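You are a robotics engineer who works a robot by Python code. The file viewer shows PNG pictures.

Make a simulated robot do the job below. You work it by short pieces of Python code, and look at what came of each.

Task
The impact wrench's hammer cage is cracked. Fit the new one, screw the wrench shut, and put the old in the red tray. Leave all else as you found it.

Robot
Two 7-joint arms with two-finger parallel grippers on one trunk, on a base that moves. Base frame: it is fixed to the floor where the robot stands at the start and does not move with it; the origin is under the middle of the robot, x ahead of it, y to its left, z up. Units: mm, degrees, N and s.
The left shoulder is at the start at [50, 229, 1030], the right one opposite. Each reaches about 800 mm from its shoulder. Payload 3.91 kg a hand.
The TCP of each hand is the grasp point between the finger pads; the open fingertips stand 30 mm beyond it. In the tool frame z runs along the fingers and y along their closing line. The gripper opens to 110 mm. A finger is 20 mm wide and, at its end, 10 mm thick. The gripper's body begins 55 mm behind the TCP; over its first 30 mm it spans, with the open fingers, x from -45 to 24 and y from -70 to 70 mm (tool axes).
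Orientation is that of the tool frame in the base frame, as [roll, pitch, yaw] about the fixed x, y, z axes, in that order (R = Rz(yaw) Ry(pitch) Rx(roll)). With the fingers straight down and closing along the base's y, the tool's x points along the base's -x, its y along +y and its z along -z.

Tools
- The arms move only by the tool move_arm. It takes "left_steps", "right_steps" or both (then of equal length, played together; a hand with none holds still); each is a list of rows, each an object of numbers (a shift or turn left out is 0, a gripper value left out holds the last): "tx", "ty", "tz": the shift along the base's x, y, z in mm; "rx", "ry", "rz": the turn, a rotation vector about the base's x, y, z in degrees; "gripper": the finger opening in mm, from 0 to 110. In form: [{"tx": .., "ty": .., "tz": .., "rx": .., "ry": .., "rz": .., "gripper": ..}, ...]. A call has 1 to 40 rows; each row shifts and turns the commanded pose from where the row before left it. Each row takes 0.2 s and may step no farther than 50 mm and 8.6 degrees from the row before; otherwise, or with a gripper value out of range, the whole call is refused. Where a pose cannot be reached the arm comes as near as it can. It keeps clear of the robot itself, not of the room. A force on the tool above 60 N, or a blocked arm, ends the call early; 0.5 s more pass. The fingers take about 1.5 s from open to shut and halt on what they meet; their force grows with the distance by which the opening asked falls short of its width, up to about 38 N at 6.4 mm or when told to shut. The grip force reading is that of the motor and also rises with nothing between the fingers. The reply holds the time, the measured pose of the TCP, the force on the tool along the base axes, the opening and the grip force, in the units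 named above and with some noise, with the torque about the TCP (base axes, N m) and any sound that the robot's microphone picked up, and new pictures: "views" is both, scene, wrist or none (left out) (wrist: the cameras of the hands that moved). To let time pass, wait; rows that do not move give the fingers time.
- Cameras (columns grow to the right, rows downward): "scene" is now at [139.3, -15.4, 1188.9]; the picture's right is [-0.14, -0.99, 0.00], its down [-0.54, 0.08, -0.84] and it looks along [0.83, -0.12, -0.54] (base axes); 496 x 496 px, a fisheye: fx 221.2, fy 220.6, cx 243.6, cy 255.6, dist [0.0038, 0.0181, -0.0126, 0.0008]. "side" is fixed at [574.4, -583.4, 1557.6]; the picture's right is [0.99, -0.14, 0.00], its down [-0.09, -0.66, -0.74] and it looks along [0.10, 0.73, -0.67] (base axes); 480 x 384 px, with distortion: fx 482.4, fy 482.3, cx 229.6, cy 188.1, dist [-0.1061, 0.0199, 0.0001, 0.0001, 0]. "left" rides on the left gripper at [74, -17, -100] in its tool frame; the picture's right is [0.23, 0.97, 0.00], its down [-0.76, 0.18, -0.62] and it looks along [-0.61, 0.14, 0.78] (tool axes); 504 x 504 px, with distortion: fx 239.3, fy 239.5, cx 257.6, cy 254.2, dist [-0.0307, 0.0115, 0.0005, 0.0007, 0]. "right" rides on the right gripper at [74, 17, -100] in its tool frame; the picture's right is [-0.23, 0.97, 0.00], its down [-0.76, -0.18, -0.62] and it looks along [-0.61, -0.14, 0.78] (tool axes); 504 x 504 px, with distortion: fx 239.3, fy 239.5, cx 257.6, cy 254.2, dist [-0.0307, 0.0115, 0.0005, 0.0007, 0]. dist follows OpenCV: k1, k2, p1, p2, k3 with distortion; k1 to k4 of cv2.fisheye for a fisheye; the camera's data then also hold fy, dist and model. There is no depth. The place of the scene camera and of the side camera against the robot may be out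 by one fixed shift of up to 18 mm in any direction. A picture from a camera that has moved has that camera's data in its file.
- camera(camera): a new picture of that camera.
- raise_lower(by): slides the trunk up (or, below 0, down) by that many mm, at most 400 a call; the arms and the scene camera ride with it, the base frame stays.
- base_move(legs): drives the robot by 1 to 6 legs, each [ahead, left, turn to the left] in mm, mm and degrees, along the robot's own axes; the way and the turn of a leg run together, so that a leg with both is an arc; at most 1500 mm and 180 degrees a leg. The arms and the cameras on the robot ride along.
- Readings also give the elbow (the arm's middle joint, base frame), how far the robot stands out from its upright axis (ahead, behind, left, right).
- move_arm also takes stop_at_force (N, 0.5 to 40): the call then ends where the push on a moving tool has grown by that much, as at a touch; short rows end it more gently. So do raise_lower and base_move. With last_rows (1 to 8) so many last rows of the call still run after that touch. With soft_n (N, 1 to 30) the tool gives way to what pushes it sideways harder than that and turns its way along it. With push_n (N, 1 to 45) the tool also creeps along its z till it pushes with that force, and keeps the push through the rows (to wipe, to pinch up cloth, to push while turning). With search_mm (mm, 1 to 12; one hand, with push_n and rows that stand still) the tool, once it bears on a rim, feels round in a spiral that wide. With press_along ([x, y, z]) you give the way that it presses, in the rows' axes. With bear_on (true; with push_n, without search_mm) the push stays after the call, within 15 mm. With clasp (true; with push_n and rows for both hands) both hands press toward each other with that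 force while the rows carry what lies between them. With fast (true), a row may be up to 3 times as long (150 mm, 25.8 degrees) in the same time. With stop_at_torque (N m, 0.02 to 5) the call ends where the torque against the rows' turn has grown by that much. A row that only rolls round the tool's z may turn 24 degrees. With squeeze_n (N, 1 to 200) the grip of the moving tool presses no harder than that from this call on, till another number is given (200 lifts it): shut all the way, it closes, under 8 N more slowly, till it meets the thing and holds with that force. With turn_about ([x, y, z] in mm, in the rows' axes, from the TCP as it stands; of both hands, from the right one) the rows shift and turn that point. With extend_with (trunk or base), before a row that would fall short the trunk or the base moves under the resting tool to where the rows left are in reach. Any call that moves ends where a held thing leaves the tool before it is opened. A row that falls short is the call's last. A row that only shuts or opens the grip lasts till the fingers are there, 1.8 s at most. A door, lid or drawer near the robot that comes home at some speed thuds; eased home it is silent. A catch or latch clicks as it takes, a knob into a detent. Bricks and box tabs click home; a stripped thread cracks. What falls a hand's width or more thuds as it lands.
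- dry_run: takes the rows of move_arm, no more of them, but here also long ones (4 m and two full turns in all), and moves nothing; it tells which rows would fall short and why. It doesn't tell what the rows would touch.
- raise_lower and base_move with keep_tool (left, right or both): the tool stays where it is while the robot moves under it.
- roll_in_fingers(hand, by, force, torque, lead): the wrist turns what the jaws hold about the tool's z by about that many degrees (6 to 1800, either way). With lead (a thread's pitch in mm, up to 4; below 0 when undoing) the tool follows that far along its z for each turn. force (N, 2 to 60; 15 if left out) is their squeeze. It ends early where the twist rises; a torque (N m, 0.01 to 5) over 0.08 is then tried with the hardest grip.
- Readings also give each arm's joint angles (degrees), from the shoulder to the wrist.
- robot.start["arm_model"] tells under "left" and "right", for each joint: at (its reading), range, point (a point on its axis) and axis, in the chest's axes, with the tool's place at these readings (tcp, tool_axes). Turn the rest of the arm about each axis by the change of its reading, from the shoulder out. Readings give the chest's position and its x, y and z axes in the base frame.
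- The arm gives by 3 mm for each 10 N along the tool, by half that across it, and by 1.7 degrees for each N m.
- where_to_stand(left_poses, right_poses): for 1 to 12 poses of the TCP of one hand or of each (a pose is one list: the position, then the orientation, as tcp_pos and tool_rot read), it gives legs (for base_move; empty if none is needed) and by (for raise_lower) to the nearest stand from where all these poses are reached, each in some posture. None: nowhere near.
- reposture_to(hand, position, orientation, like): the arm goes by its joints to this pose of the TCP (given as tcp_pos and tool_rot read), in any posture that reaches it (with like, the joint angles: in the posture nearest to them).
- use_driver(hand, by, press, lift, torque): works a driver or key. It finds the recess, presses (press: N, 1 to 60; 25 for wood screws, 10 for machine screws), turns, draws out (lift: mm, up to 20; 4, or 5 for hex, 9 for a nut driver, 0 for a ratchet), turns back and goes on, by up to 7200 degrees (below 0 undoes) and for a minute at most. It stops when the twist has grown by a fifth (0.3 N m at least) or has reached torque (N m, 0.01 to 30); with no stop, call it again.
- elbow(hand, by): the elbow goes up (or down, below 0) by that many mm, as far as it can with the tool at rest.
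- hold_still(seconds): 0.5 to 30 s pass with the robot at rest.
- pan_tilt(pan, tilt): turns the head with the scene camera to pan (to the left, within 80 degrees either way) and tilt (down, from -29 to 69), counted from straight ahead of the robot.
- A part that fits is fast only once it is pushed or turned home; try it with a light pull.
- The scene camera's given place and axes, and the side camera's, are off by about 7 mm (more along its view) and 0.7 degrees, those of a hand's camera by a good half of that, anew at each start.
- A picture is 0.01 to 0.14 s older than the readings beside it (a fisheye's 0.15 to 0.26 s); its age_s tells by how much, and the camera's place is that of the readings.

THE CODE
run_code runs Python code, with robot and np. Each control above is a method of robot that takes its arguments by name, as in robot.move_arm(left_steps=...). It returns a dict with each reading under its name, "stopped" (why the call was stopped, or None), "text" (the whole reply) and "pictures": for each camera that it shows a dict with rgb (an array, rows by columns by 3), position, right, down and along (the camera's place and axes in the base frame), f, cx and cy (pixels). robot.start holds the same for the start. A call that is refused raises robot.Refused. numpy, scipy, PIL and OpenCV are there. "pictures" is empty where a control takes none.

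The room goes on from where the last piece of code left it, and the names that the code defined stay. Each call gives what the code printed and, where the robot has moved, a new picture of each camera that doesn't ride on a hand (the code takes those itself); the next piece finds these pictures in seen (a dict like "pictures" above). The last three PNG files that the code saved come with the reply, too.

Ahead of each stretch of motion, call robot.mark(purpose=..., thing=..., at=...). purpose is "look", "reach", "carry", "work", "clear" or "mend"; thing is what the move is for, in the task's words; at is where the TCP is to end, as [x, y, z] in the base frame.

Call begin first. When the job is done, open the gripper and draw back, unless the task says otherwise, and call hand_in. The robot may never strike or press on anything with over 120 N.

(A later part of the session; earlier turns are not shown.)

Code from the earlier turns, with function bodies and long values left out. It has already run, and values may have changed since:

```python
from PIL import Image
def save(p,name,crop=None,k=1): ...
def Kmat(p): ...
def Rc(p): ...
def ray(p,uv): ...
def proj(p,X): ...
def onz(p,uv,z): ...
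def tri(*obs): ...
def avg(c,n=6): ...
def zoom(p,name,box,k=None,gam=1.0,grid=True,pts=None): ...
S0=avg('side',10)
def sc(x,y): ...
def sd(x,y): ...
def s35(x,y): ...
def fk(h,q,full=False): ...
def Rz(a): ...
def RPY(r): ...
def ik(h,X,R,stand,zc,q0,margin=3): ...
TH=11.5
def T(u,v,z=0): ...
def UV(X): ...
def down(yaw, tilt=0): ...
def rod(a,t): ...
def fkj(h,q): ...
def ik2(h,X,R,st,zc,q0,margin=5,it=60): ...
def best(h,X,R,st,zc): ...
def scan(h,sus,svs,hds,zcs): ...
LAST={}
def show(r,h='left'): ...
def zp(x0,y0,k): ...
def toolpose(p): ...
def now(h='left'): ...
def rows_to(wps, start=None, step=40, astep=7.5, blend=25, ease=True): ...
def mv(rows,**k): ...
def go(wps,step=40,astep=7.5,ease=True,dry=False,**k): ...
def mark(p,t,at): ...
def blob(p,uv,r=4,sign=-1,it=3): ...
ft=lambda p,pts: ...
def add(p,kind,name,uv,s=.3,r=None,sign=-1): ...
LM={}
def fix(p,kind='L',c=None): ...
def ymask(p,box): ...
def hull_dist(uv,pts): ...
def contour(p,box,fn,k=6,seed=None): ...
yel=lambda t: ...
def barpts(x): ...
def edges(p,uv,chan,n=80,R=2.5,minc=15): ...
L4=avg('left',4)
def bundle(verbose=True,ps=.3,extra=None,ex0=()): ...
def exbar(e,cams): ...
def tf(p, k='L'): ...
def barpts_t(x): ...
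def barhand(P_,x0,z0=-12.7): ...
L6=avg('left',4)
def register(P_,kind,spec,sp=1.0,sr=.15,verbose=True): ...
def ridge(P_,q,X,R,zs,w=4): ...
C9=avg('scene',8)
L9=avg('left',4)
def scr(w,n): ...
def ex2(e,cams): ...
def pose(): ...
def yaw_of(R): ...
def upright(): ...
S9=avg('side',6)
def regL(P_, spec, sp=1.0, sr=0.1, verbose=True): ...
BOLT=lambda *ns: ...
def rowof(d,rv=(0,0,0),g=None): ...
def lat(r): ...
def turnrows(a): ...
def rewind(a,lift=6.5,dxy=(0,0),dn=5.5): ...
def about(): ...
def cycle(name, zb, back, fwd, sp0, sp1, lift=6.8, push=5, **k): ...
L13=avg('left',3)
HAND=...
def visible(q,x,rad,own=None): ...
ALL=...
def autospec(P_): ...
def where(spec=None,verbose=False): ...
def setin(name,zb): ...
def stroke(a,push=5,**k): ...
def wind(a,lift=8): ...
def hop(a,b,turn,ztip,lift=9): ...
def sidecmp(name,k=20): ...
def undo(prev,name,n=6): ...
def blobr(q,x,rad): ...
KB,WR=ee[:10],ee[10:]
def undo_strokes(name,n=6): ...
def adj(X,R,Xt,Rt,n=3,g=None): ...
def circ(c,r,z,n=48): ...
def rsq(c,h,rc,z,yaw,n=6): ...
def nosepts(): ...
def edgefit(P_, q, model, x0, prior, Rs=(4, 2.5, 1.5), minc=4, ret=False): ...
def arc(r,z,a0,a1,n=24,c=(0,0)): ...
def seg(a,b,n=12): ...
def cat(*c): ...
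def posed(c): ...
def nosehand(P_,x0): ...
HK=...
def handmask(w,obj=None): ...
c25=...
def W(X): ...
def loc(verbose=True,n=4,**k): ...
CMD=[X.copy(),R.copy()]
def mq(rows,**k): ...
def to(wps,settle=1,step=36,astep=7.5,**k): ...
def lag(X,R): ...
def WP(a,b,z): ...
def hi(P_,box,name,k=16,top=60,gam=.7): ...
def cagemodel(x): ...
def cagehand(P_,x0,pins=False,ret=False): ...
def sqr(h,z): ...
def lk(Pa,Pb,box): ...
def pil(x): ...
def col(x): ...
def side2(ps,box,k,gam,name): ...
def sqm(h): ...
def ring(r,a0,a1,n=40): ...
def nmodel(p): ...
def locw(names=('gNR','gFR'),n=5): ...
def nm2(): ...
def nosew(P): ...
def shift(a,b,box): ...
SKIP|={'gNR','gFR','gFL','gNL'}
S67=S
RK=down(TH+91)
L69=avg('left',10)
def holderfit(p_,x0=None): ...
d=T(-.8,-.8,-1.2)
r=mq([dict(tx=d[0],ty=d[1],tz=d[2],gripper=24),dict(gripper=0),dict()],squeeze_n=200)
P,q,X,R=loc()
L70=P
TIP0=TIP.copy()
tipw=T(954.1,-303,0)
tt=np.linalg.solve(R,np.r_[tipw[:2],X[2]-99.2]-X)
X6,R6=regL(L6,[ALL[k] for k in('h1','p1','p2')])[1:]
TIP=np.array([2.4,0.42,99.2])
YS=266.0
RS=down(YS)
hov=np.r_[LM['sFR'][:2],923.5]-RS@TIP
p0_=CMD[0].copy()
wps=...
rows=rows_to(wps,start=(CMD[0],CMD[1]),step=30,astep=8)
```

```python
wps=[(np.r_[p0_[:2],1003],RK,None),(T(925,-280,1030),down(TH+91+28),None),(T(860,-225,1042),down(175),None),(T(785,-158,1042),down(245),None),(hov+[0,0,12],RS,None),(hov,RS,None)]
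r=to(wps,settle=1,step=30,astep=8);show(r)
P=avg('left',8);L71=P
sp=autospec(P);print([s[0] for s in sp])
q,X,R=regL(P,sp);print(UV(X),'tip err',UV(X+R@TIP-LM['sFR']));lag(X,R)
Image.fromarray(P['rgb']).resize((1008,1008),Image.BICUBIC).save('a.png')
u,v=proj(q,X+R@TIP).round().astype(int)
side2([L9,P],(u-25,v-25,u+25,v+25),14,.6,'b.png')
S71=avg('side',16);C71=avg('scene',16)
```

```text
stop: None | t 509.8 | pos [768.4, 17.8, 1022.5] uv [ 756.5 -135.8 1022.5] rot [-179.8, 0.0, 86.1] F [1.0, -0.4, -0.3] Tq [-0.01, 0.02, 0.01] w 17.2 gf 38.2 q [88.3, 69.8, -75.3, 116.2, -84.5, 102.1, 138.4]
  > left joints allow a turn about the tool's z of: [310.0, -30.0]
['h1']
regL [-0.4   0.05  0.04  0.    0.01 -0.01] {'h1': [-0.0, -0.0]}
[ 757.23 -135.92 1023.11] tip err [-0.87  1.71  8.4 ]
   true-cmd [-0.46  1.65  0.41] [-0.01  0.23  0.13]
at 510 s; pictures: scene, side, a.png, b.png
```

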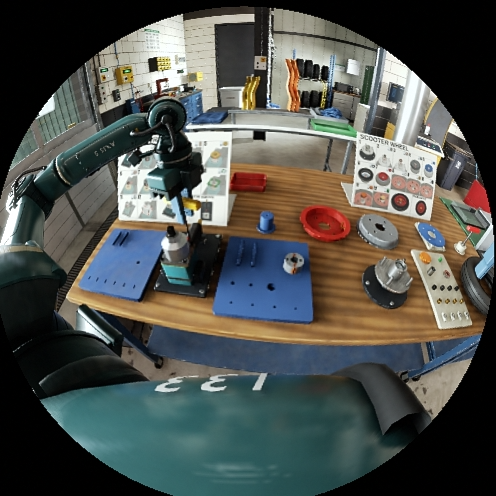

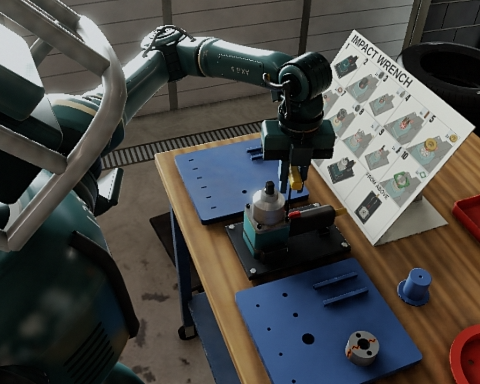

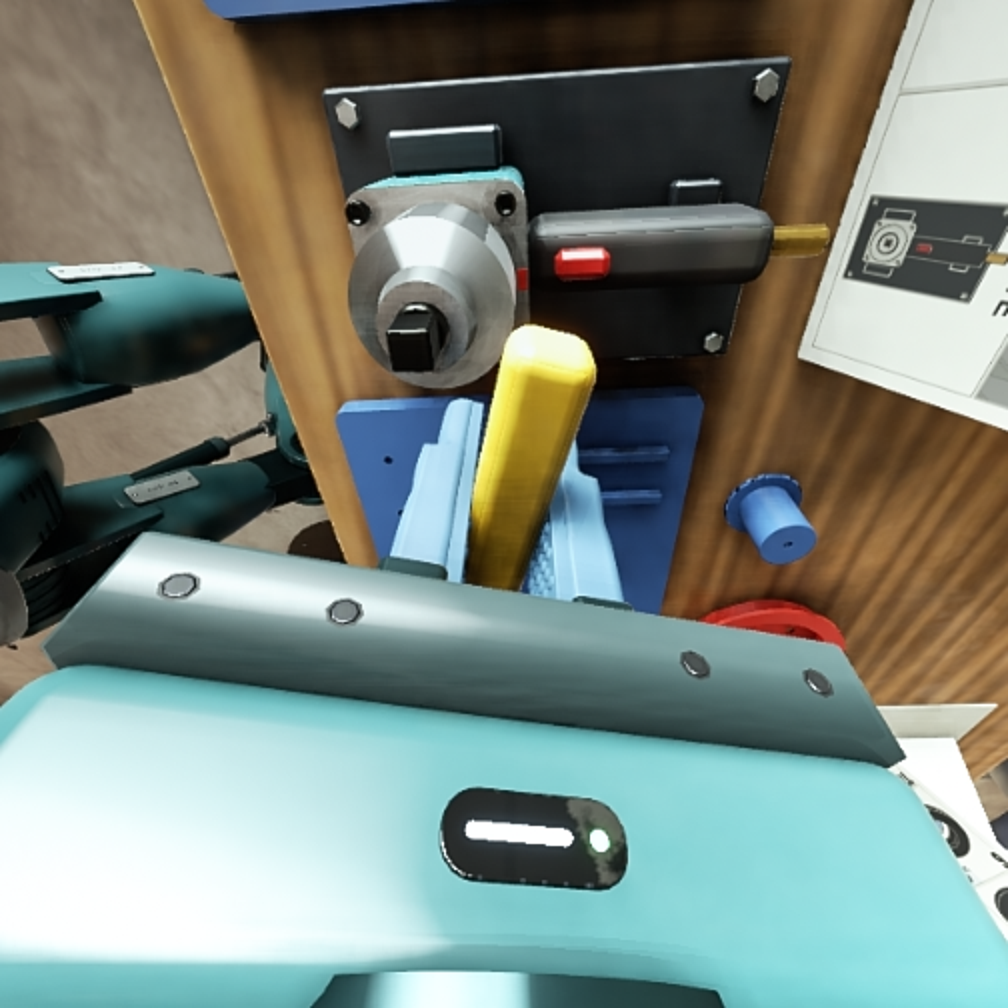

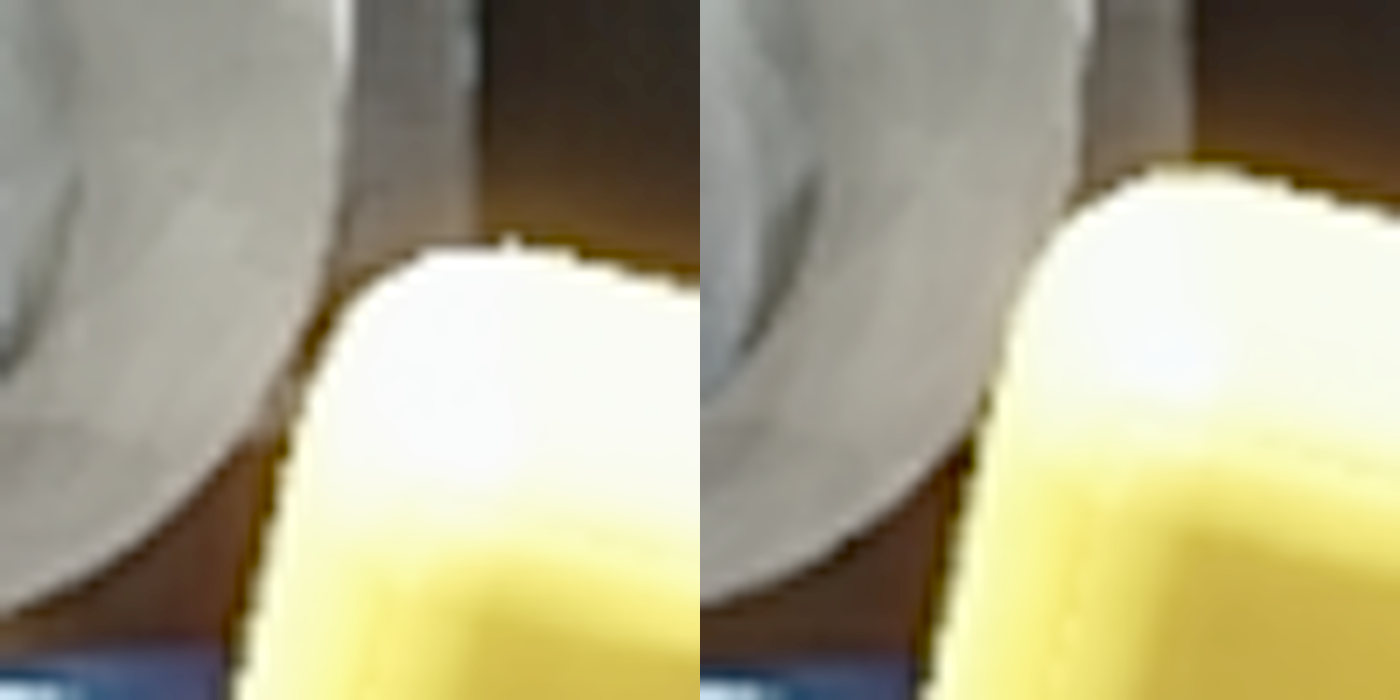

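```python
SKIP-={'bNR','bFL','bFR','bNL','sFL','sFR','sNL','sNR','bore'}
LM0={k:LM[k].copy() for k in('sFL','sFR','sNL','sNR')}
print({k:UV(v) for k,v in LM0.items()})
# old picture with tight screws
q9_,X9,R9=regL(L9,[ALL[k] for k in('h1','sFL','sNL','bNL','bFL','bFR','bore')]);print(UV(X9),'old tip err',UV(X9+R9@TIP0-LM['sFR']))
for k in LM0: LM[k]=np.r_[LM0[k][:2],918.6]
q,X,R=regL(L71,[ALL[k] for k in('h1','sFL','sNL','bNL','bFL','bFR','bore')]);print(UV(X),'tip err',UV(X+R@TIP-LM['sFR']))
q,X,R=regL(L71,[ALL[k] for k in('h1','bNL','bFL','bFR','bore')]);print(UV(X),'tip err',UV(X+R@TIP-LM['sFR']))
u,v=proj(fix(S71,'S'),LM['sFR']).round().astype(int)
side2([S9,S71],(u-15,v-45,u+25,v+10),16,.55,'a.png')
u,v=proj(c25,LM['sFR']).round().astype(int)
side2([C9,C71],(u-22,v-45,u+18,v+10),16,.55,'b.png')
print(C9['position'],C71['position'])
```

```text
{'sFL': array([757.7 , -79.49, 915.51]), 'sFR': array([ 758.74, -135.36,  915.51]), 'sNL': array([701.83, -80.52, 915.51]), 'sNR': array([ 702.86, -136.4 ,  915.51])}
regL [0.83 0.54 0.04 0.   0.   0.  ] {'h1': [-0.1, 0.0], 'sFL': [0.1, -0.2], 'sNL': [0.0, 0.1], 'bNL': [-0.0, 0.1], 'bFL': [0.3, 1.8], 'bFR': [0.6, 0.4], 'bore': [0.2, -0.3]}
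[ 757.71 -135.82 1018.89] old tip err [-0.54 -0.24  5.85]
regL [-0.43  0.02 -0.1  -0.01  0.02 -0.02] {'h1': [-0.0, 0.0], 'sFL': [0.0, -0.3], 'sNL': [-0.0, 0.1], 'bNL': [0.0, -0.0], 'bFL': [0.5, 2.6], 'bFR': [0.6, -0.1], 'bore': [-0.2, -0.0]}
[ 757.19 -135.94 1022.97] tip err [-0.91  1.68  5.17]
regL [-0.35 -0.18 -0.21  0.    0.02 -0.04] {'h1': [-0.1, -0.0], 'bNL': [-0.1, -0.3], 'bFL': [0.5, 2.3], 'bFR': [0.6, -0.3], 'bore': [-0.1, -0.1]}
[ 757.23 -136.15 1022.87] tip err [-0.87  1.49  5.06]
[ 471.3 -227.2 1281.9] [ 471.4 -227.2 1278.9]
at 510 s; pictures: a.png, b.png
```

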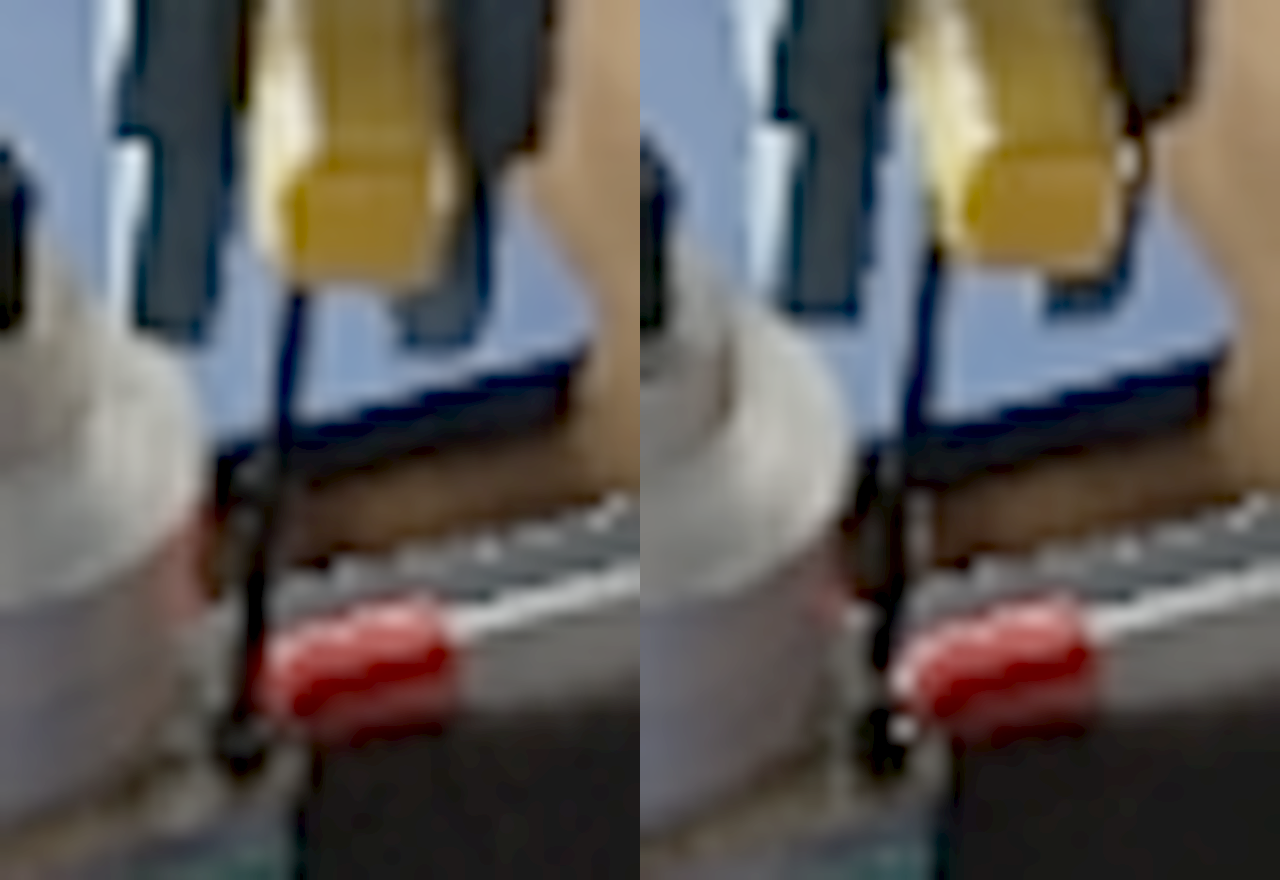

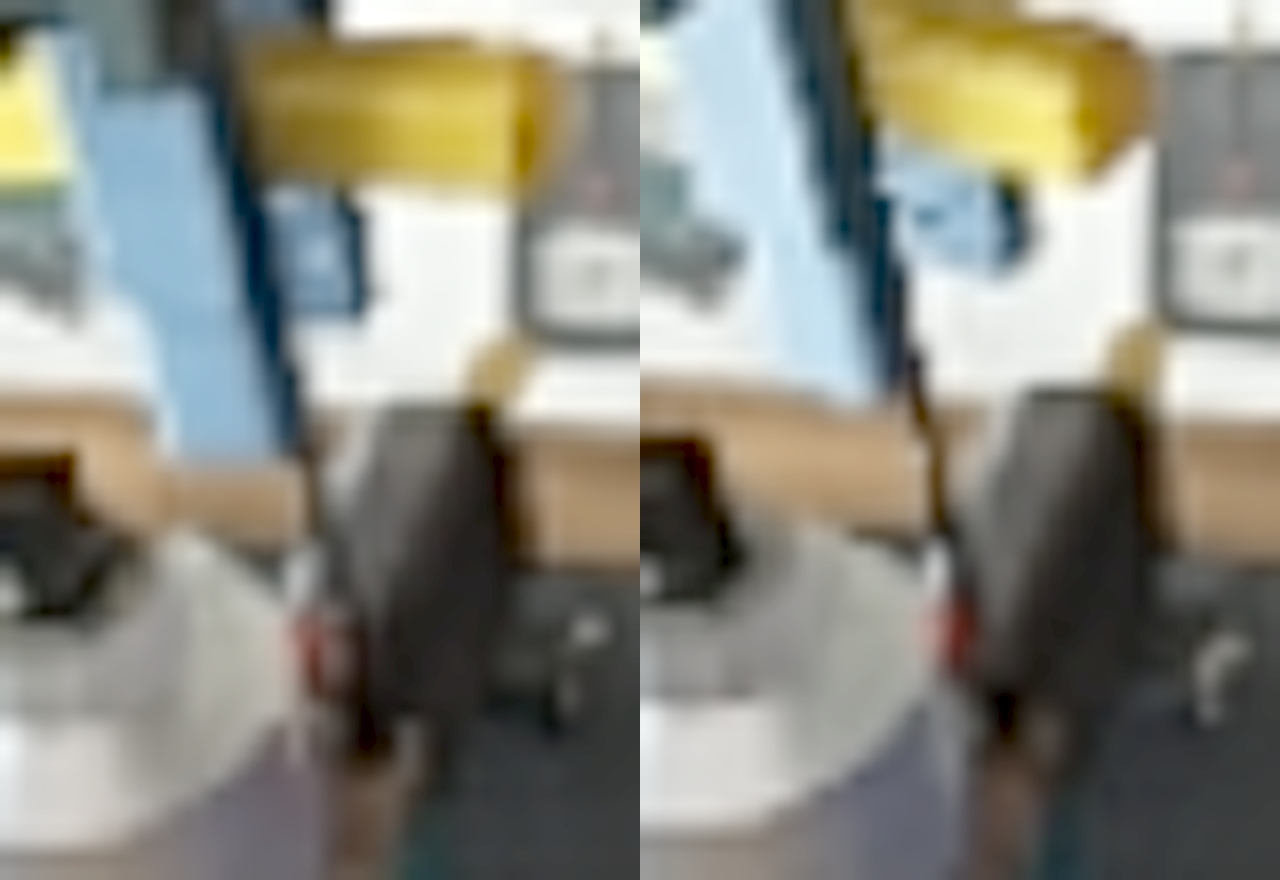

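```python
BIAS={k:np.zeros(3) for k in LM0}
def where2(name):
    P_=avg('left',4);sp=[s for s in autospec(P_) if s[0]!=name]
    q,X,R=regL(P_,sp,verbose=False);return X+R@TIP,X,R,P_,[s[0] for s in sp]
def rep(tag,name,r):
    tp,X,R,P_,nm=where2(name)
    print(tag,'t',r['clock'],'Fz',r['left_ft_force'][2],'lat',UV(np.r_[lat(r),0])[:2].round(1),'Tz',r['left_torque'][2],'err',UV(tp-LM[name])[:2].round(2),'z',tp[2].round(2),'yaw',round(yaw_of(R),1),'j7',r['left_joint angles'][6],'w',r['left_gripper_width'],nm,r['stopped'] or '')
    for l in r['text'].split('\n'):
        if 'sound' in l or 'heard' in l or 'click' in l or 'crack' in l: print('   >',l)
    LAST.update({k:v for k,v in r.items() if k!='pictures'})
    return tp,X,R,P_
mark('work','screw',np.r_[LM['sFR'][:2],915.2]-RS@TIP)
tp,X,R,P_,nm=where2('sFR');d=LM['sFR']-tp;print(UV(d),nm)
r=mq([dict(tx=d[0]*.45,ty=d[1]*.45,rz=5,tz=-1),dict(tx=d[0]*.45,ty=d[1]*.45,rz=5,tz=-1.5),dict(tz=-1.2),dict()],turn_about=about())
tp,X,R,P_=rep('hover','sFR',r)
```

```text
[ 0.92 -1.68 -5.17] ['h1', 'bore', 'sFL', 'sNL', 'bNL', 'bFL', 'bFR']
hover t 510.7 Fz -1.9 lat [ 0.  -0.3] Tz -0.04 err [ 1.38 -0.77] z 920.8 yaw -84.2 j7 148.2 w 17.2 ['h1', 'h2', 'h3', 'bore', 'sFL', 'sNL', 'bNL', 'bFL', 'bFR']
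at 511 s; pictures: scene, side
```

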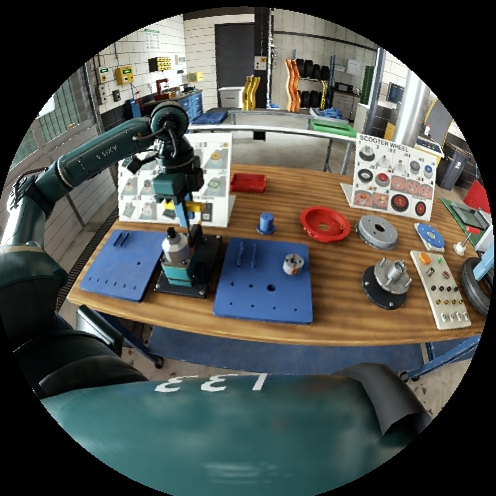

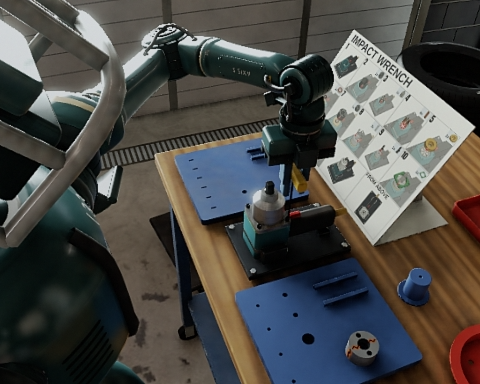

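```python
lag(X,R)
d=LM['sFR']-tp
r=mq([dict(tx=d[0]*.8,ty=d[1]*.8),dict(tz=-1.2),dict(tz=-1.2),dict(tz=-1.0)])
tp,X,R,P_=rep('touch','sFR',r);lag(X,R)
sidecmp('sFR')
```

```text
true-cmd [0.75 0.71 1.  ] [-0.01  0.11 -0.16]
touch t 511.7 Fz -0.5 lat [-0.3 -0.4] Tz -0.03 err [-0.64 -0.1 ] z 917.67 yaw -84.2 j7 148.2 w 17.2 ['h1', 'h2', 'h3', 'bore', 'sFL', 'sNL', 'bNL', 'bFL', 'bFR'] 
   true-cmd [-0.17  0.9   1.27] [-0.09  0.1  -0.23]
at 512 s; pictures: scene, side, cmp.png
```

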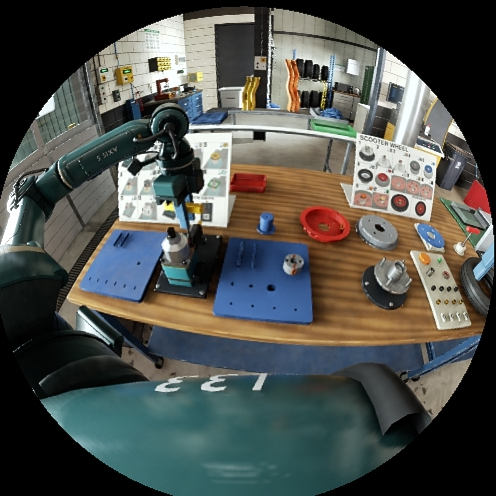

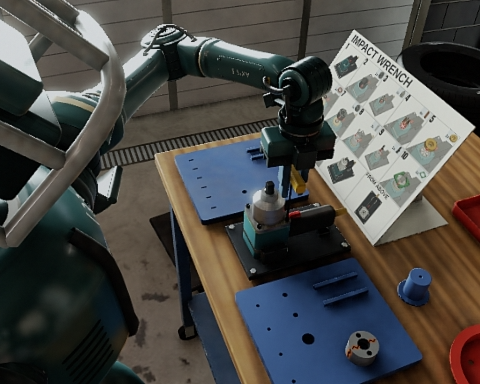

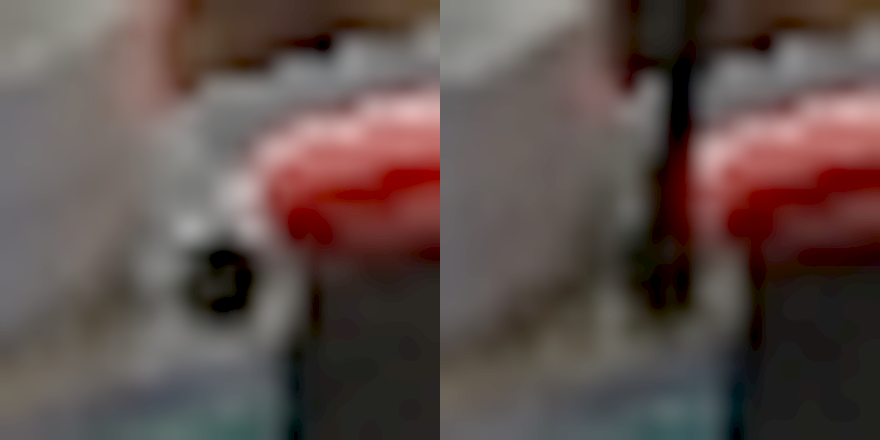

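```python
def cw(name,rows,push=5,tq=.35):
    r=mq([dict(rz=float(-a)) for a in rows],turn_about=about(),push_n=push,stop_at_torque=tq)
    return (r,)+rep('stroke',name,r)
first=[5]+[10]*6+[17]+[23]*9+[11]
print(sum(first))
r,tp,X,R,P_=cw('sFR',first);lag(X,R);print(r['text'])
sidecmp('sFR')
```

```text
300
stroke t 516.0 Fz 3.3 lat [ 1.5 -0.2] Tz 0.03 err [ 0.44 -0.38] z 916.63 yaw -23.6 j7 -151.7 w 17.2 ['h1', 'h2', 'h3', 'h4', 'p1', 'p2', 'sNR', 'sNL', 'bNL', 'bNR', 'bFL', 'rot'] 
   true-cmd [0.13 0.83 1.16] [-0.11 -0.38  0.38]
clock: 516.0
left_tcp_pos: [772.2, 17.1, 1014.7]
left_tool_rot: [179.8, 0.3, 156.1]
left_ft_force: [2.1, 0.0, 3.3]
left_torque: [0.01, -0.15, 0.03]
left_gripper_width: 17.2
left_grip_force: 37.7
left_joint angles: [77.3, 68.8, -64.7, 116.3, -88.4, 103.8, -151.7]
left_elbow: [577.1, 235.7, 1132.4]
right_tcp_pos: [703.3, -584.2, 1132.9]
right_tool_rot: [180.0, 0.0, 174.5]
right_ft_force: [0.1, -0.1, -0.1]
right_torque: [0.01, 0.03, 0.01]
right_gripper_width: 110.1
right_grip_force: 0.1
right_joint angles: [-18.9, 129.1, 33.1, 111.2, -52.7, 84.6, -142.8]
right_elbow: [438.6, -731.4, 1340.5]
left joints allow a turn about the tool's z of: [20.0, -320.0]
trunk travel left (down, up): [-369.0, 134.0]
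robot x, y, heading: [352.6, -256.3, -5.7]
stands out: [440.0, 295.0, 579.0, 538.0]
chest position: [350.9, -256.6, 1151.7]
chest axes: [[0.9954, -0.0953, 0.0001], [0.0953, 0.9954, 0.0002], [-0.0001, -0.0002, 1.0]]
head pan, tilt: [25.0, 48.0]
at 516 s; pictures: scene, side, cmp.png
```

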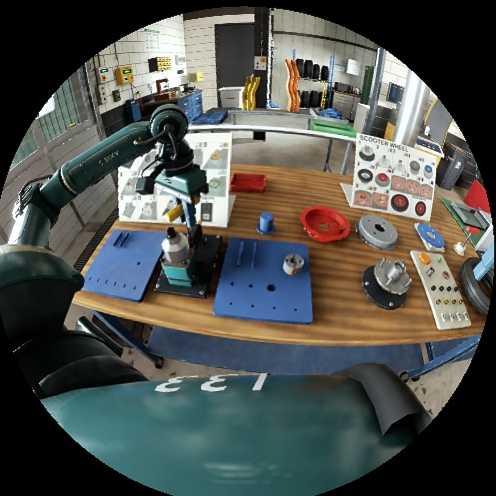

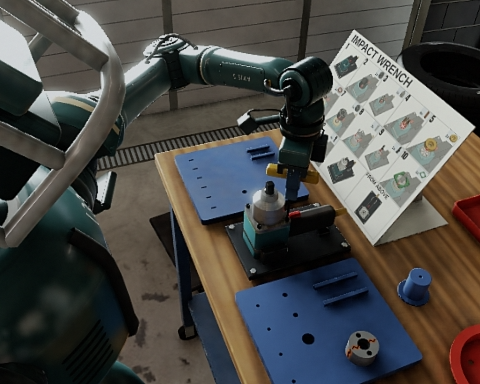

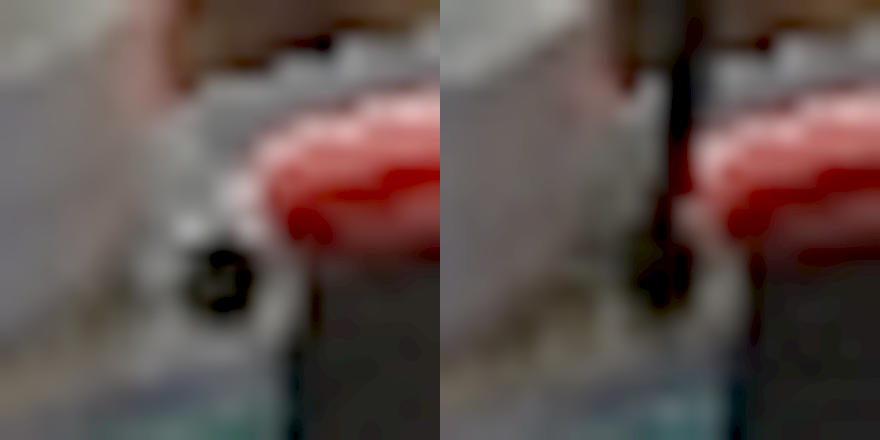

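```python
d=T(.3,0,0)
r=mq([dict(tx=d[0],ty=d[1],tz=-1),dict(tz=-1),dict(),dict(),dict()])
tp,X,R,P_=rep('press','sFR',r);lag(X,R);print(r.get('left_mean force'),UV(r.get('left_mean force')))
print('implied tip',np.linalg.solve(R,np.r_[LM['sFR'][:2],tp[2]]-X))
for nm,p_ in(('L70',L70),('L71',L71),('now',P_)):
    print(nm,barhand(p_,[2.4,0.35,-11,1.3,0,-.5],z0=-11))
```

```text
press t 517.0 Fz 6.0 lat [-0.1 -0.2] Tz 0.01 err [ 0.39 -0.41] z 916.64 yaw -24.0 j7 -151.9 w 17.2 ['h1', 'h2', 'h3', 'h4', 'p1', 'p2', 'sNR', 'sNL', 'bNL', 'bNR', 'bFL', 'rot'] 
   true-cmd [0.03 0.9  3.17] [-0.19 -0.24  0.04]
[-0.13, -0.37, 6.1] [-0.2  -0.34  6.1 ]
implied tip [ 2.95  0.52 99.2 ]
L70 (array([  2.41,   0.36, -11.02,   1.37,   0.03,  -0.54]), np.float64(0.36274557086650905))
L71 (array([  2.56,   0.59, -11.03,   2.65,   0.01,  -0.81]), np.float64(0.5010659623321925))
now (array([  2.59,   0.34, -11.02,   1.51,   0.01,  -0.22]), np.float64(0.3288438326598975))
at 517 s; pictures: scene, side
```

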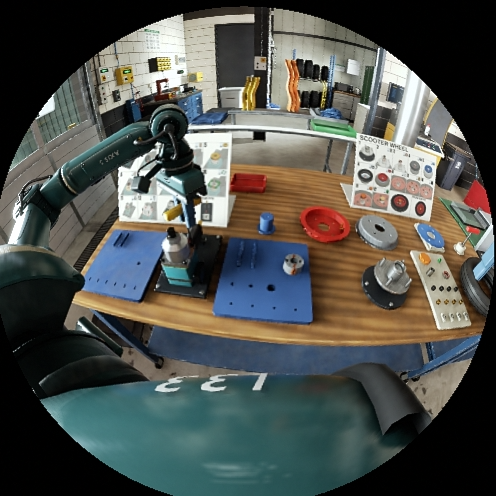

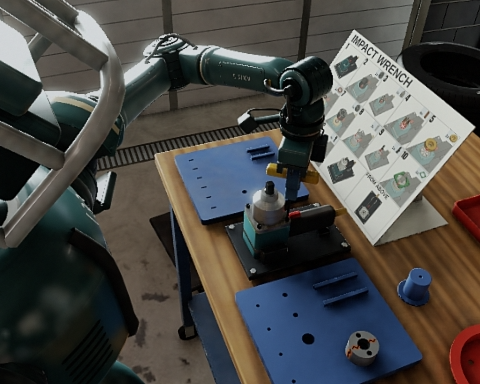

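```python
TIP=np.array([2.8,.48,99.2])
Sa=avg('side',16);Pa=avg('left',8)
def windup(name,ztip,a=300):
    X,R=pose();lift=ztip-(CMD[0][2]-TIP[2])
    r=mq([dict(tz=lift*.5),dict(tz=lift*.5)]+turnrows(a),turn_about=about())
    return (r,)+rep('hover',name,r)
def setin2(name,tp,zb,g=.85):
    d=LM[name]+BIAS[name]-tp;dz=zb-tp[2]
    r=mq([dict(tx=d[0]*g,ty=d[1]*g),dict(tz=dz*.3),dict(tz=dz*.4),dict(tz=dz*.3)])
    return (r,)+rep('in',name,r)
r,tp,X,R,P_=windup('sFR',921.5);lag(X,R)
Sb=avg('side',16)
u,v=proj(fix(S71,'S'),LM['sFR']).round().astype(int)
side2([S0,S67,Sa,Sb],(u-9,v-10,u+9,v+10),20,.55,'a.png')
u,v=proj(fix(Pa),LM['sFR']).round().astype(int)
side2([L13,Pa],(u-25,v-25,u+25,v+25),14,.6,'b.png')
```

```text
hover t 520.6 Fz -0.7 lat [-0.  -0.1] Tz 0.03 err [-1.48  0.03] z 920.38 yaw -84.0 j7 149.1 w 17.2 ['h1', 'h2', 'h3', 'bore', 'sFL', 'sNL', 'bNL', 'bFL', 'bFR'] 
   true-cmd [-1.08  0.31 -1.13] [ 0.17  0.11 -0.01]
at 521 s; pictures: scene, side, a.png, b.png
```

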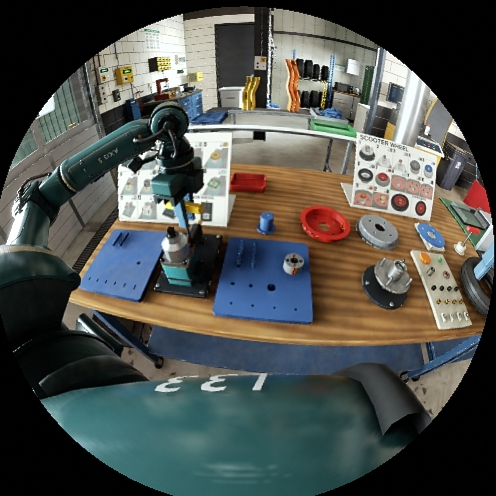

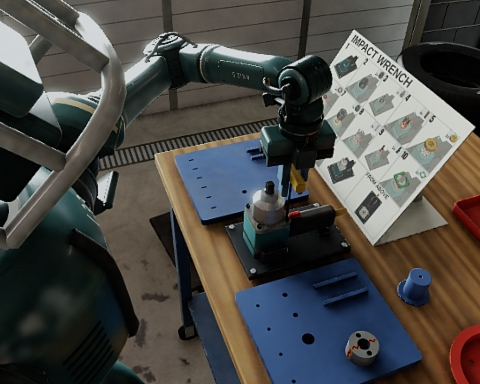

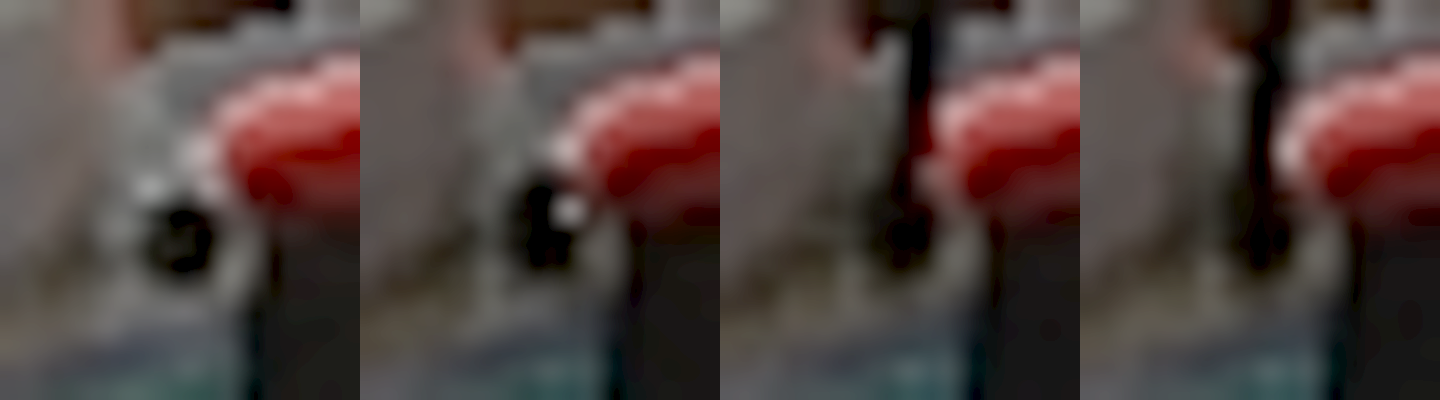

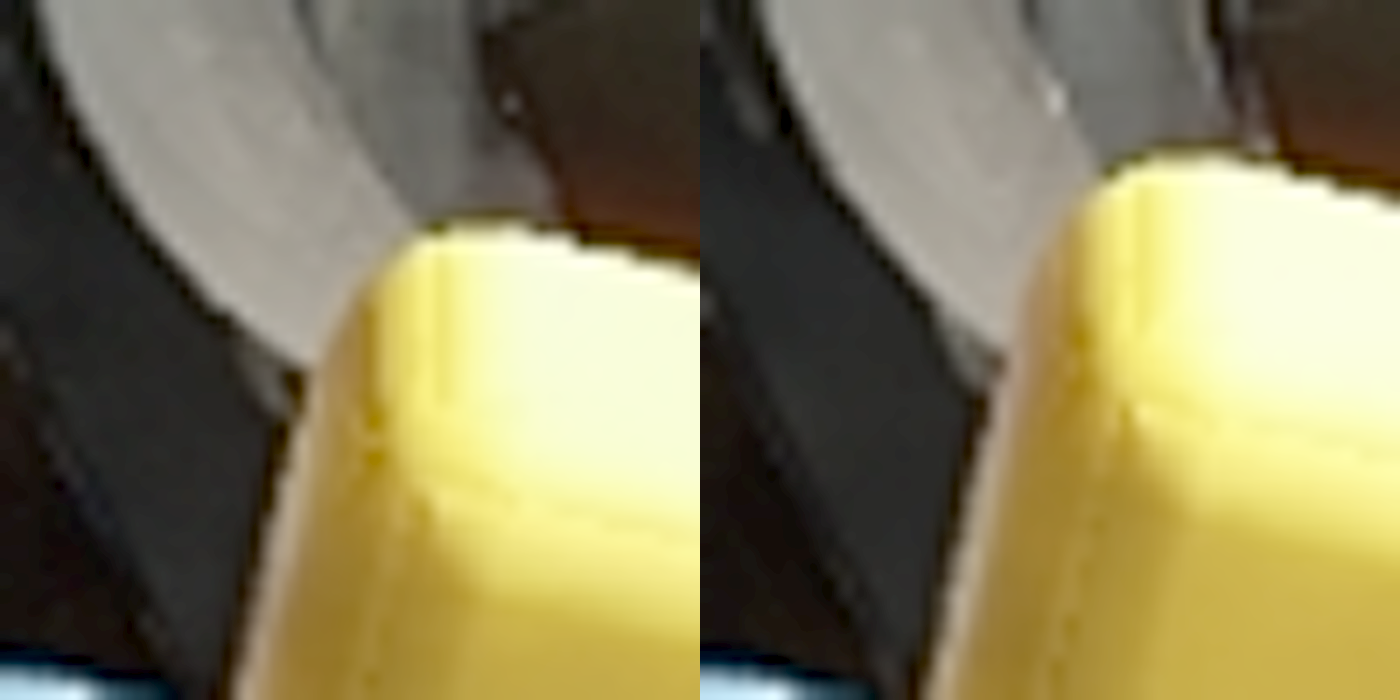

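```python
r,tp,X,R,P_=setin2('sFR',tp,914.8,g=.7);lag(X,R)
full=[12]+[23]*12+[12]
if np.abs(UV(tp-LM['sFR'])[:2]).max()<.9:
    r,tp,X,R,P_=cw('sFR',full if tp[2]<916 else first);lag(X,R)
```

```text
in t 521.9 Fz 2.7 lat [ 1.2 -0.1] Tz 0.01 err [ 0.04 -0.2 ] z 916.64 yaw -84.1 j7 148.8 w 17.2 ['h1', 'h2', 'bore', 'sFL', 'sNL', 'bNL', 'bFL', 'bFR'] 
   true-cmd [-1.1  -0.01  0.69] [ 0.29 -0.16 -0.12]
stroke t 526.2 Fz 1.1 lat [1.5 1.7] Tz -0.04 err [ 0.08 -0.27] z 914.17 yaw -24.1 j7 -151.4 w 17.2 ['h1', 'h2', 'h3', 'h4', 'p1', 'p2', 'sNR', 'sNL', 'bNL', 'bNR', 'bFL', 'rot'] 
   true-cmd [-1.19 -0.33  0.59] [ 0.46 -0.2  -0.06]
at 526 s; pictures: scene, side
```

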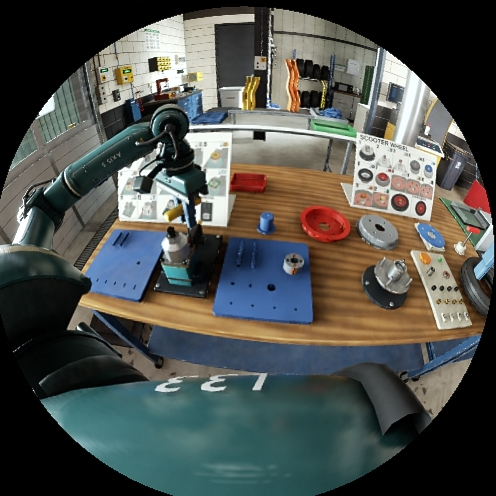

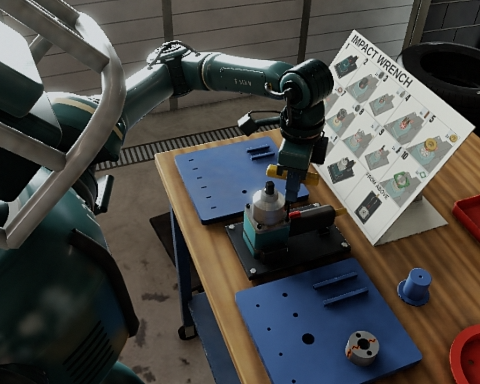

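```python
r,tp,X,R,P_=windup('sFR',921.0)
r,tp,X,R,P_=setin2('sFR',tp,913.0,g=.7)
if np.abs(UV(tp-LM['sFR'])[:2]).max()<.9:
    r,tp,X,R,P_=cw('sFR',full if tp[2]<915 else first)
```

```text
hover t 529.8 Fz -0.8 lat [-0.5  0.1] Tz 0.01 err [-0.63 -0.27] z 921.83 yaw -84.1 j7 149.0 w 17.2 ['h1', 'h2', 'h3', 'bore', 'sFL', 'sNL', 'bNL', 'bFL', 'bFR'] 
in t 530.9 Fz 1.0 lat [0.6 1.1] Tz -0.02 err [ 0.05 -0.41] z 914.07 yaw -83.7 j7 149.3 w 17.2 ['h1', 'h2', 'bore', 'sFL', 'sNL', 'bNL', 'bFL', 'bFR'] 
stroke t 534.5 Fz 3.2 lat [-0.5  2. ] Tz 0.03 err [-0.16 -0.13] z 913.5 yaw -23.8 j7 -151.6 w 17.2 ['h1', 'h2', 'h3', 'h4', 'p1', 'p2', 'sNR', 'sNL', 'bNL', 'bNR', 'bFL', 'rot']
at 534 s; pictures: scene, side
```

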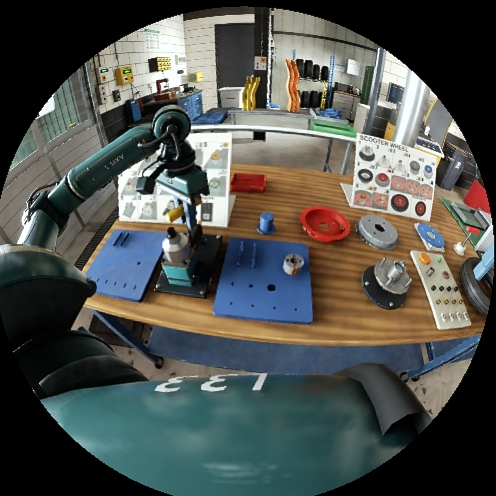

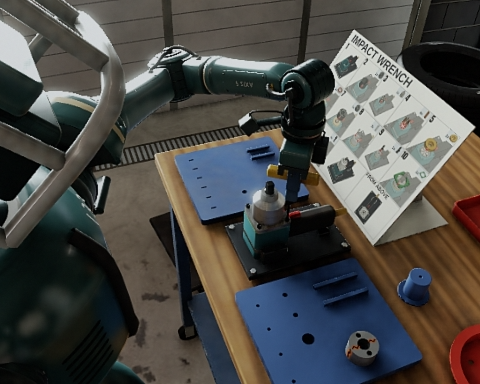

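```python
med=[8]+[16.7]*17+[8.1]
print(sum(med))
def cycle(name,z,rows,g=.7,tq=.35):
    r,tp,X,R,P_=windup(name,z+6.2)
    r,tp,X,R,P_=setin2(name,tp,z-.7,g=g)
    if np.abs(UV(tp-LM[name]-BIAS[name])[:2]).max()>.9 or tp[2]>z+1.0: print('check');return r,tp,False
    r,tp,X,R,P_=cw(name,rows,tq=tq)
    return r,tp,not r['stopped']
r,tp,ok=cycle('sFR',913.5,full)
if ok: r,tp,ok=cycle('sFR',912.9,med)
```

```text
300.0
hover t 538.1 Fz -0.6 lat [ 0.1 -0.3] Tz -0.01 err [-0.7  -0.38] z 918.75 yaw -84.0 j7 149.0 w 17.2 ['h1', 'h2', 'h3', 'bore', 'sFL', 'sNL', 'bNL', 'bFL', 'bFR'] 
in t 539.2 Fz 3.1 lat [-0.7  0.2] Tz 0.0 err [ 0.37 -0.14] z 913.16 yaw -84.1 j7 148.5 w 17.2 ['h1', 'h2', 'bore', 'sFL', 'sNL', 'bNL', 'bFL', 'bFR'] 
stroke t 542.8 Fz 4.7 lat [-2.2  2. ] Tz 0.01 err [-0.2   0.03] z 912.7 yaw -23.9 j7 -151.9 w 17.2 ['h1', 'h2', 'h3', 'h4', 'p1', 'p2', 'sNR', 'sNL', 'bNL', 'bNR', 'bFL', 'rot'] 
hover t 546.3 Fz -0.9 lat [-0.2 -0.1] Tz 0.0 err [ 0.31 -0.45] z 917.97 yaw -84.0 j7 148.9 w 17.2 ['h1', 'h2', 'h3', 'bore', 'sFL', 'sNL', 'bNL', 'bFL', 'bFR'] 
in t 547.4 Fz 0.3 lat [-0.8  0.6] Tz -0.02 err [0.17 0.06] z 913.32 yaw -83.9 j7 148.9 w 17.2 ['h1', 'h2', 'bore', 'sFL', 'sNL', 'bNL', 'bFL', 'bFR'] 
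stroke t 551.7 Fz 2.3 lat [-1.1  1.1] Tz 0.1 err [-0.15  0.14] z 912.28 yaw -23.8 j7 -151.8 w 17.2 ['h1', 'h2', 'h3', 'h4', 'p1', 'p2', 'sNR', 'sNL', 'bNL', 'bNR', 'bFL', 'rot']
at 552 s; pictures: scene, side
```

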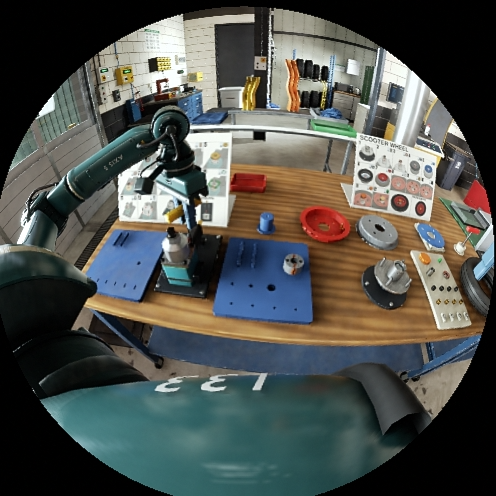

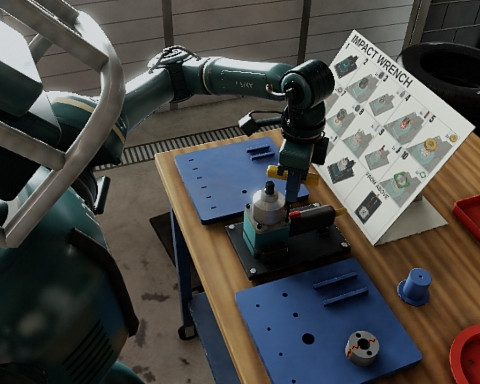

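```python
r,tp,X,R,P_=windup('sFR',918.3,a=180)
r,tp,X,R,P_=setin2('sFR',tp,911.5,g=.7)
if np.abs(UV(tp-LM['sFR'])[:2]).max()<.9 and tp[2]<913.4:
    r,tp,X,R,P_=cw('sFR',[4]+[7]*25,push=6,tq=.4);print(r['text'][:1500])
```

```text
hover t 554.4 Fz -0.1 lat [-0.1 -0.1] Tz 0.01 err [ 0.15 -0.18] z 917.57 yaw 156.1 j7 28.5 w 17.2 ['h1', 'h2', 'h3', 'p1', 'p2', 'sFL', 'bFL', 'rot', 'v0', 'v1', 'v2'] 
in t 555.6 Fz 5.1 lat [-0.9  0.1] Tz -0.01 err [0.01 0.17] z 913.88 yaw 156.0 j7 28.3 w 17.2 ['h1', 'h2', 'h3', 'p1', 'p2', 'sFL', 'bFL', 'rot', 'v0', 'v1', 'v2']
at 556 s; pictures: scene, side
```

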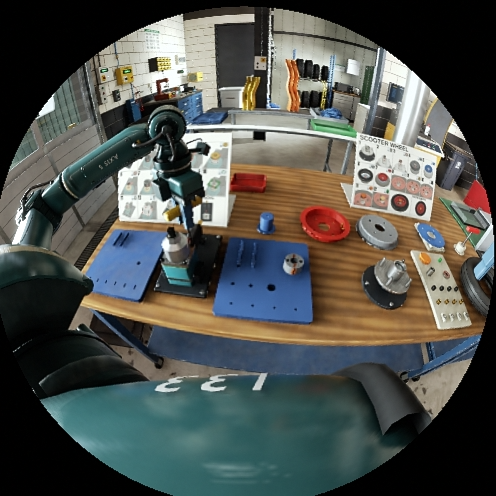

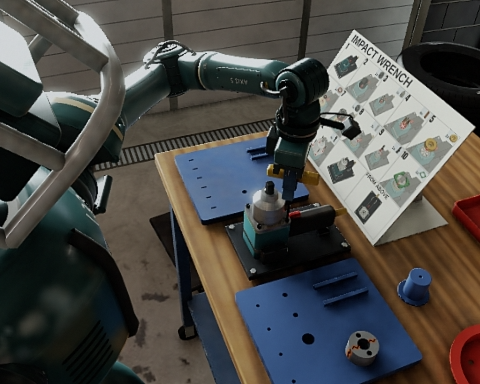

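```python
r=mq([dict(rz=3),dict(rz=3)],turn_about=about(),push_n=6);tp,X,R,P_=rep('ease','sFR',r)
if tp[2]<913.2:
    r,tp,X,R,P_=cw('sFR',[4]+[7]*26,push=6,tq=.4);print(r['text'][:300])
```

```text
ease t 556.5 Fz 3.3 lat [-0.2  0.1] Tz -0.02 err [-0.02  0.1 ] z 912.04 yaw 162.2 j7 34.5 w 17.2 ['h1', 'h2', 'h3', 'h4', 'p1', 'p2', 'sFL', 'bFL', 'rot', 'v0', 'v1', 'v2', 'v3'] 
   ! stopped in row 9 (left hand): the torque grew by the amount asked; the commanded pose is now the measured one ['stopped in row 9 (left hand): the torque grew by the amount asked; the commanded pose is now the measured one']
stroke t 560.3 Fz 0.1 lat [-0.6  0.1] Tz 0.06 err [-0.05  0.11] z 912.23 yaw 111.6 j7 -16.8 w 17.2 ['h1', 'h2', 'p1', 'sNR', 'bNR', 'bFR'] stopped in row 9 (left hand): the torque grew by the amount asked; the commanded pose is now the measured one
clock: 560.3
left_tcp_pos: [768.3, 20.8, 1009.9]
left_tool_rot: [-179.8, -0.4, -68.5]
left_ft_force: [-0.4, 0.0, 0.1]
left_torque: [0.0, 0.06, 0.06]
left_gripper_width: 17.2
left_grip_force: 38.3
left_joint angles: [69.4, 68.5, -55.9, 116.9, -90.1, 106.2, -16.8]
left_elbow: [573.5, 236.8, 1115.5]
ri
at 560 s; pictures: scene, side
```

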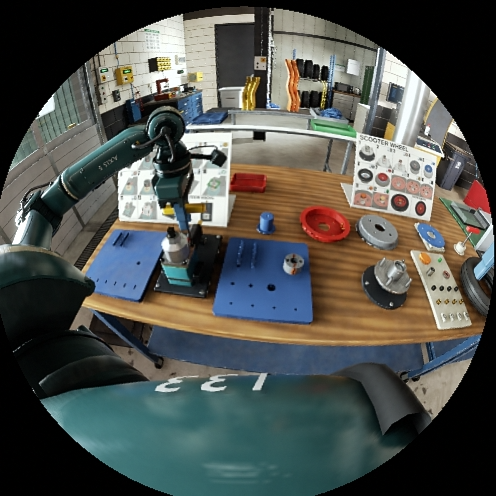

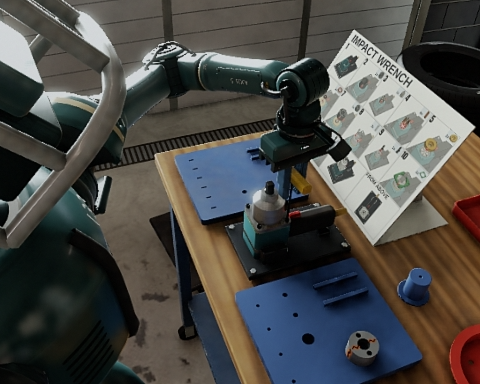

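```python
def sync():
    X,R=pose();y=yaw_of(R);CMD[1]=down(y)
    return X,R
X,R=sync();CMD[0]=X.copy();CMD[0][2]-=0.3
print(UV(X),yaw_of(R))
r,tp,X,R,P_=cw('sFR',[4]*12,push=6,tq=.55);print(r['text'][:260]);print(barhand(P_,[2.5,0.35,-11,1.3,0,-.5],z0=-11))
```

```text
[ 757.51 -132.26 1010.96] 111.52478676861197
   ! stopped in row 8 (left hand): the torque grew by the amount asked; the commanded pose is now the measured one ['stopped in row 8 (left hand): the torque grew by the amount asked; the commanded pose is now the measured one']
stroke t 564.3 Fz -1.3 lat [ 0.  -0.3] Tz 0.13 err [-0.19 -0.14] z 912.05 yaw 86.7 j7 -41.9 w 17.2 ['h1', 'p1', 'sNR', 'bNR', 'bFR', 'v0', 'v1'] stopped in row 8 (left hand): the torque grew by the amount asked; the commanded pose is now the measured one
clock: 564.3
left_tcp_pos: [770.0, 22.0, 1010.5]
left_tool_rot: [-179.8, -0.4, -93.3]
left_ft_force: [0.5, -1.5, -1.3]
left_torque: [-0.03, -0.01, 0.13]
left_gripper_width: 17.2
left_grip_force: 38.2
left_joint angles: [69.0, 68.2, -55.5, 116.4, -90.1, 106.4, 
(array([  2.59,   0.37, -11.02,   1.5 ,   0.06,  -0.9 ]), np.float64(0.417403249307207))
at 564 s; pictures: scene, side
```

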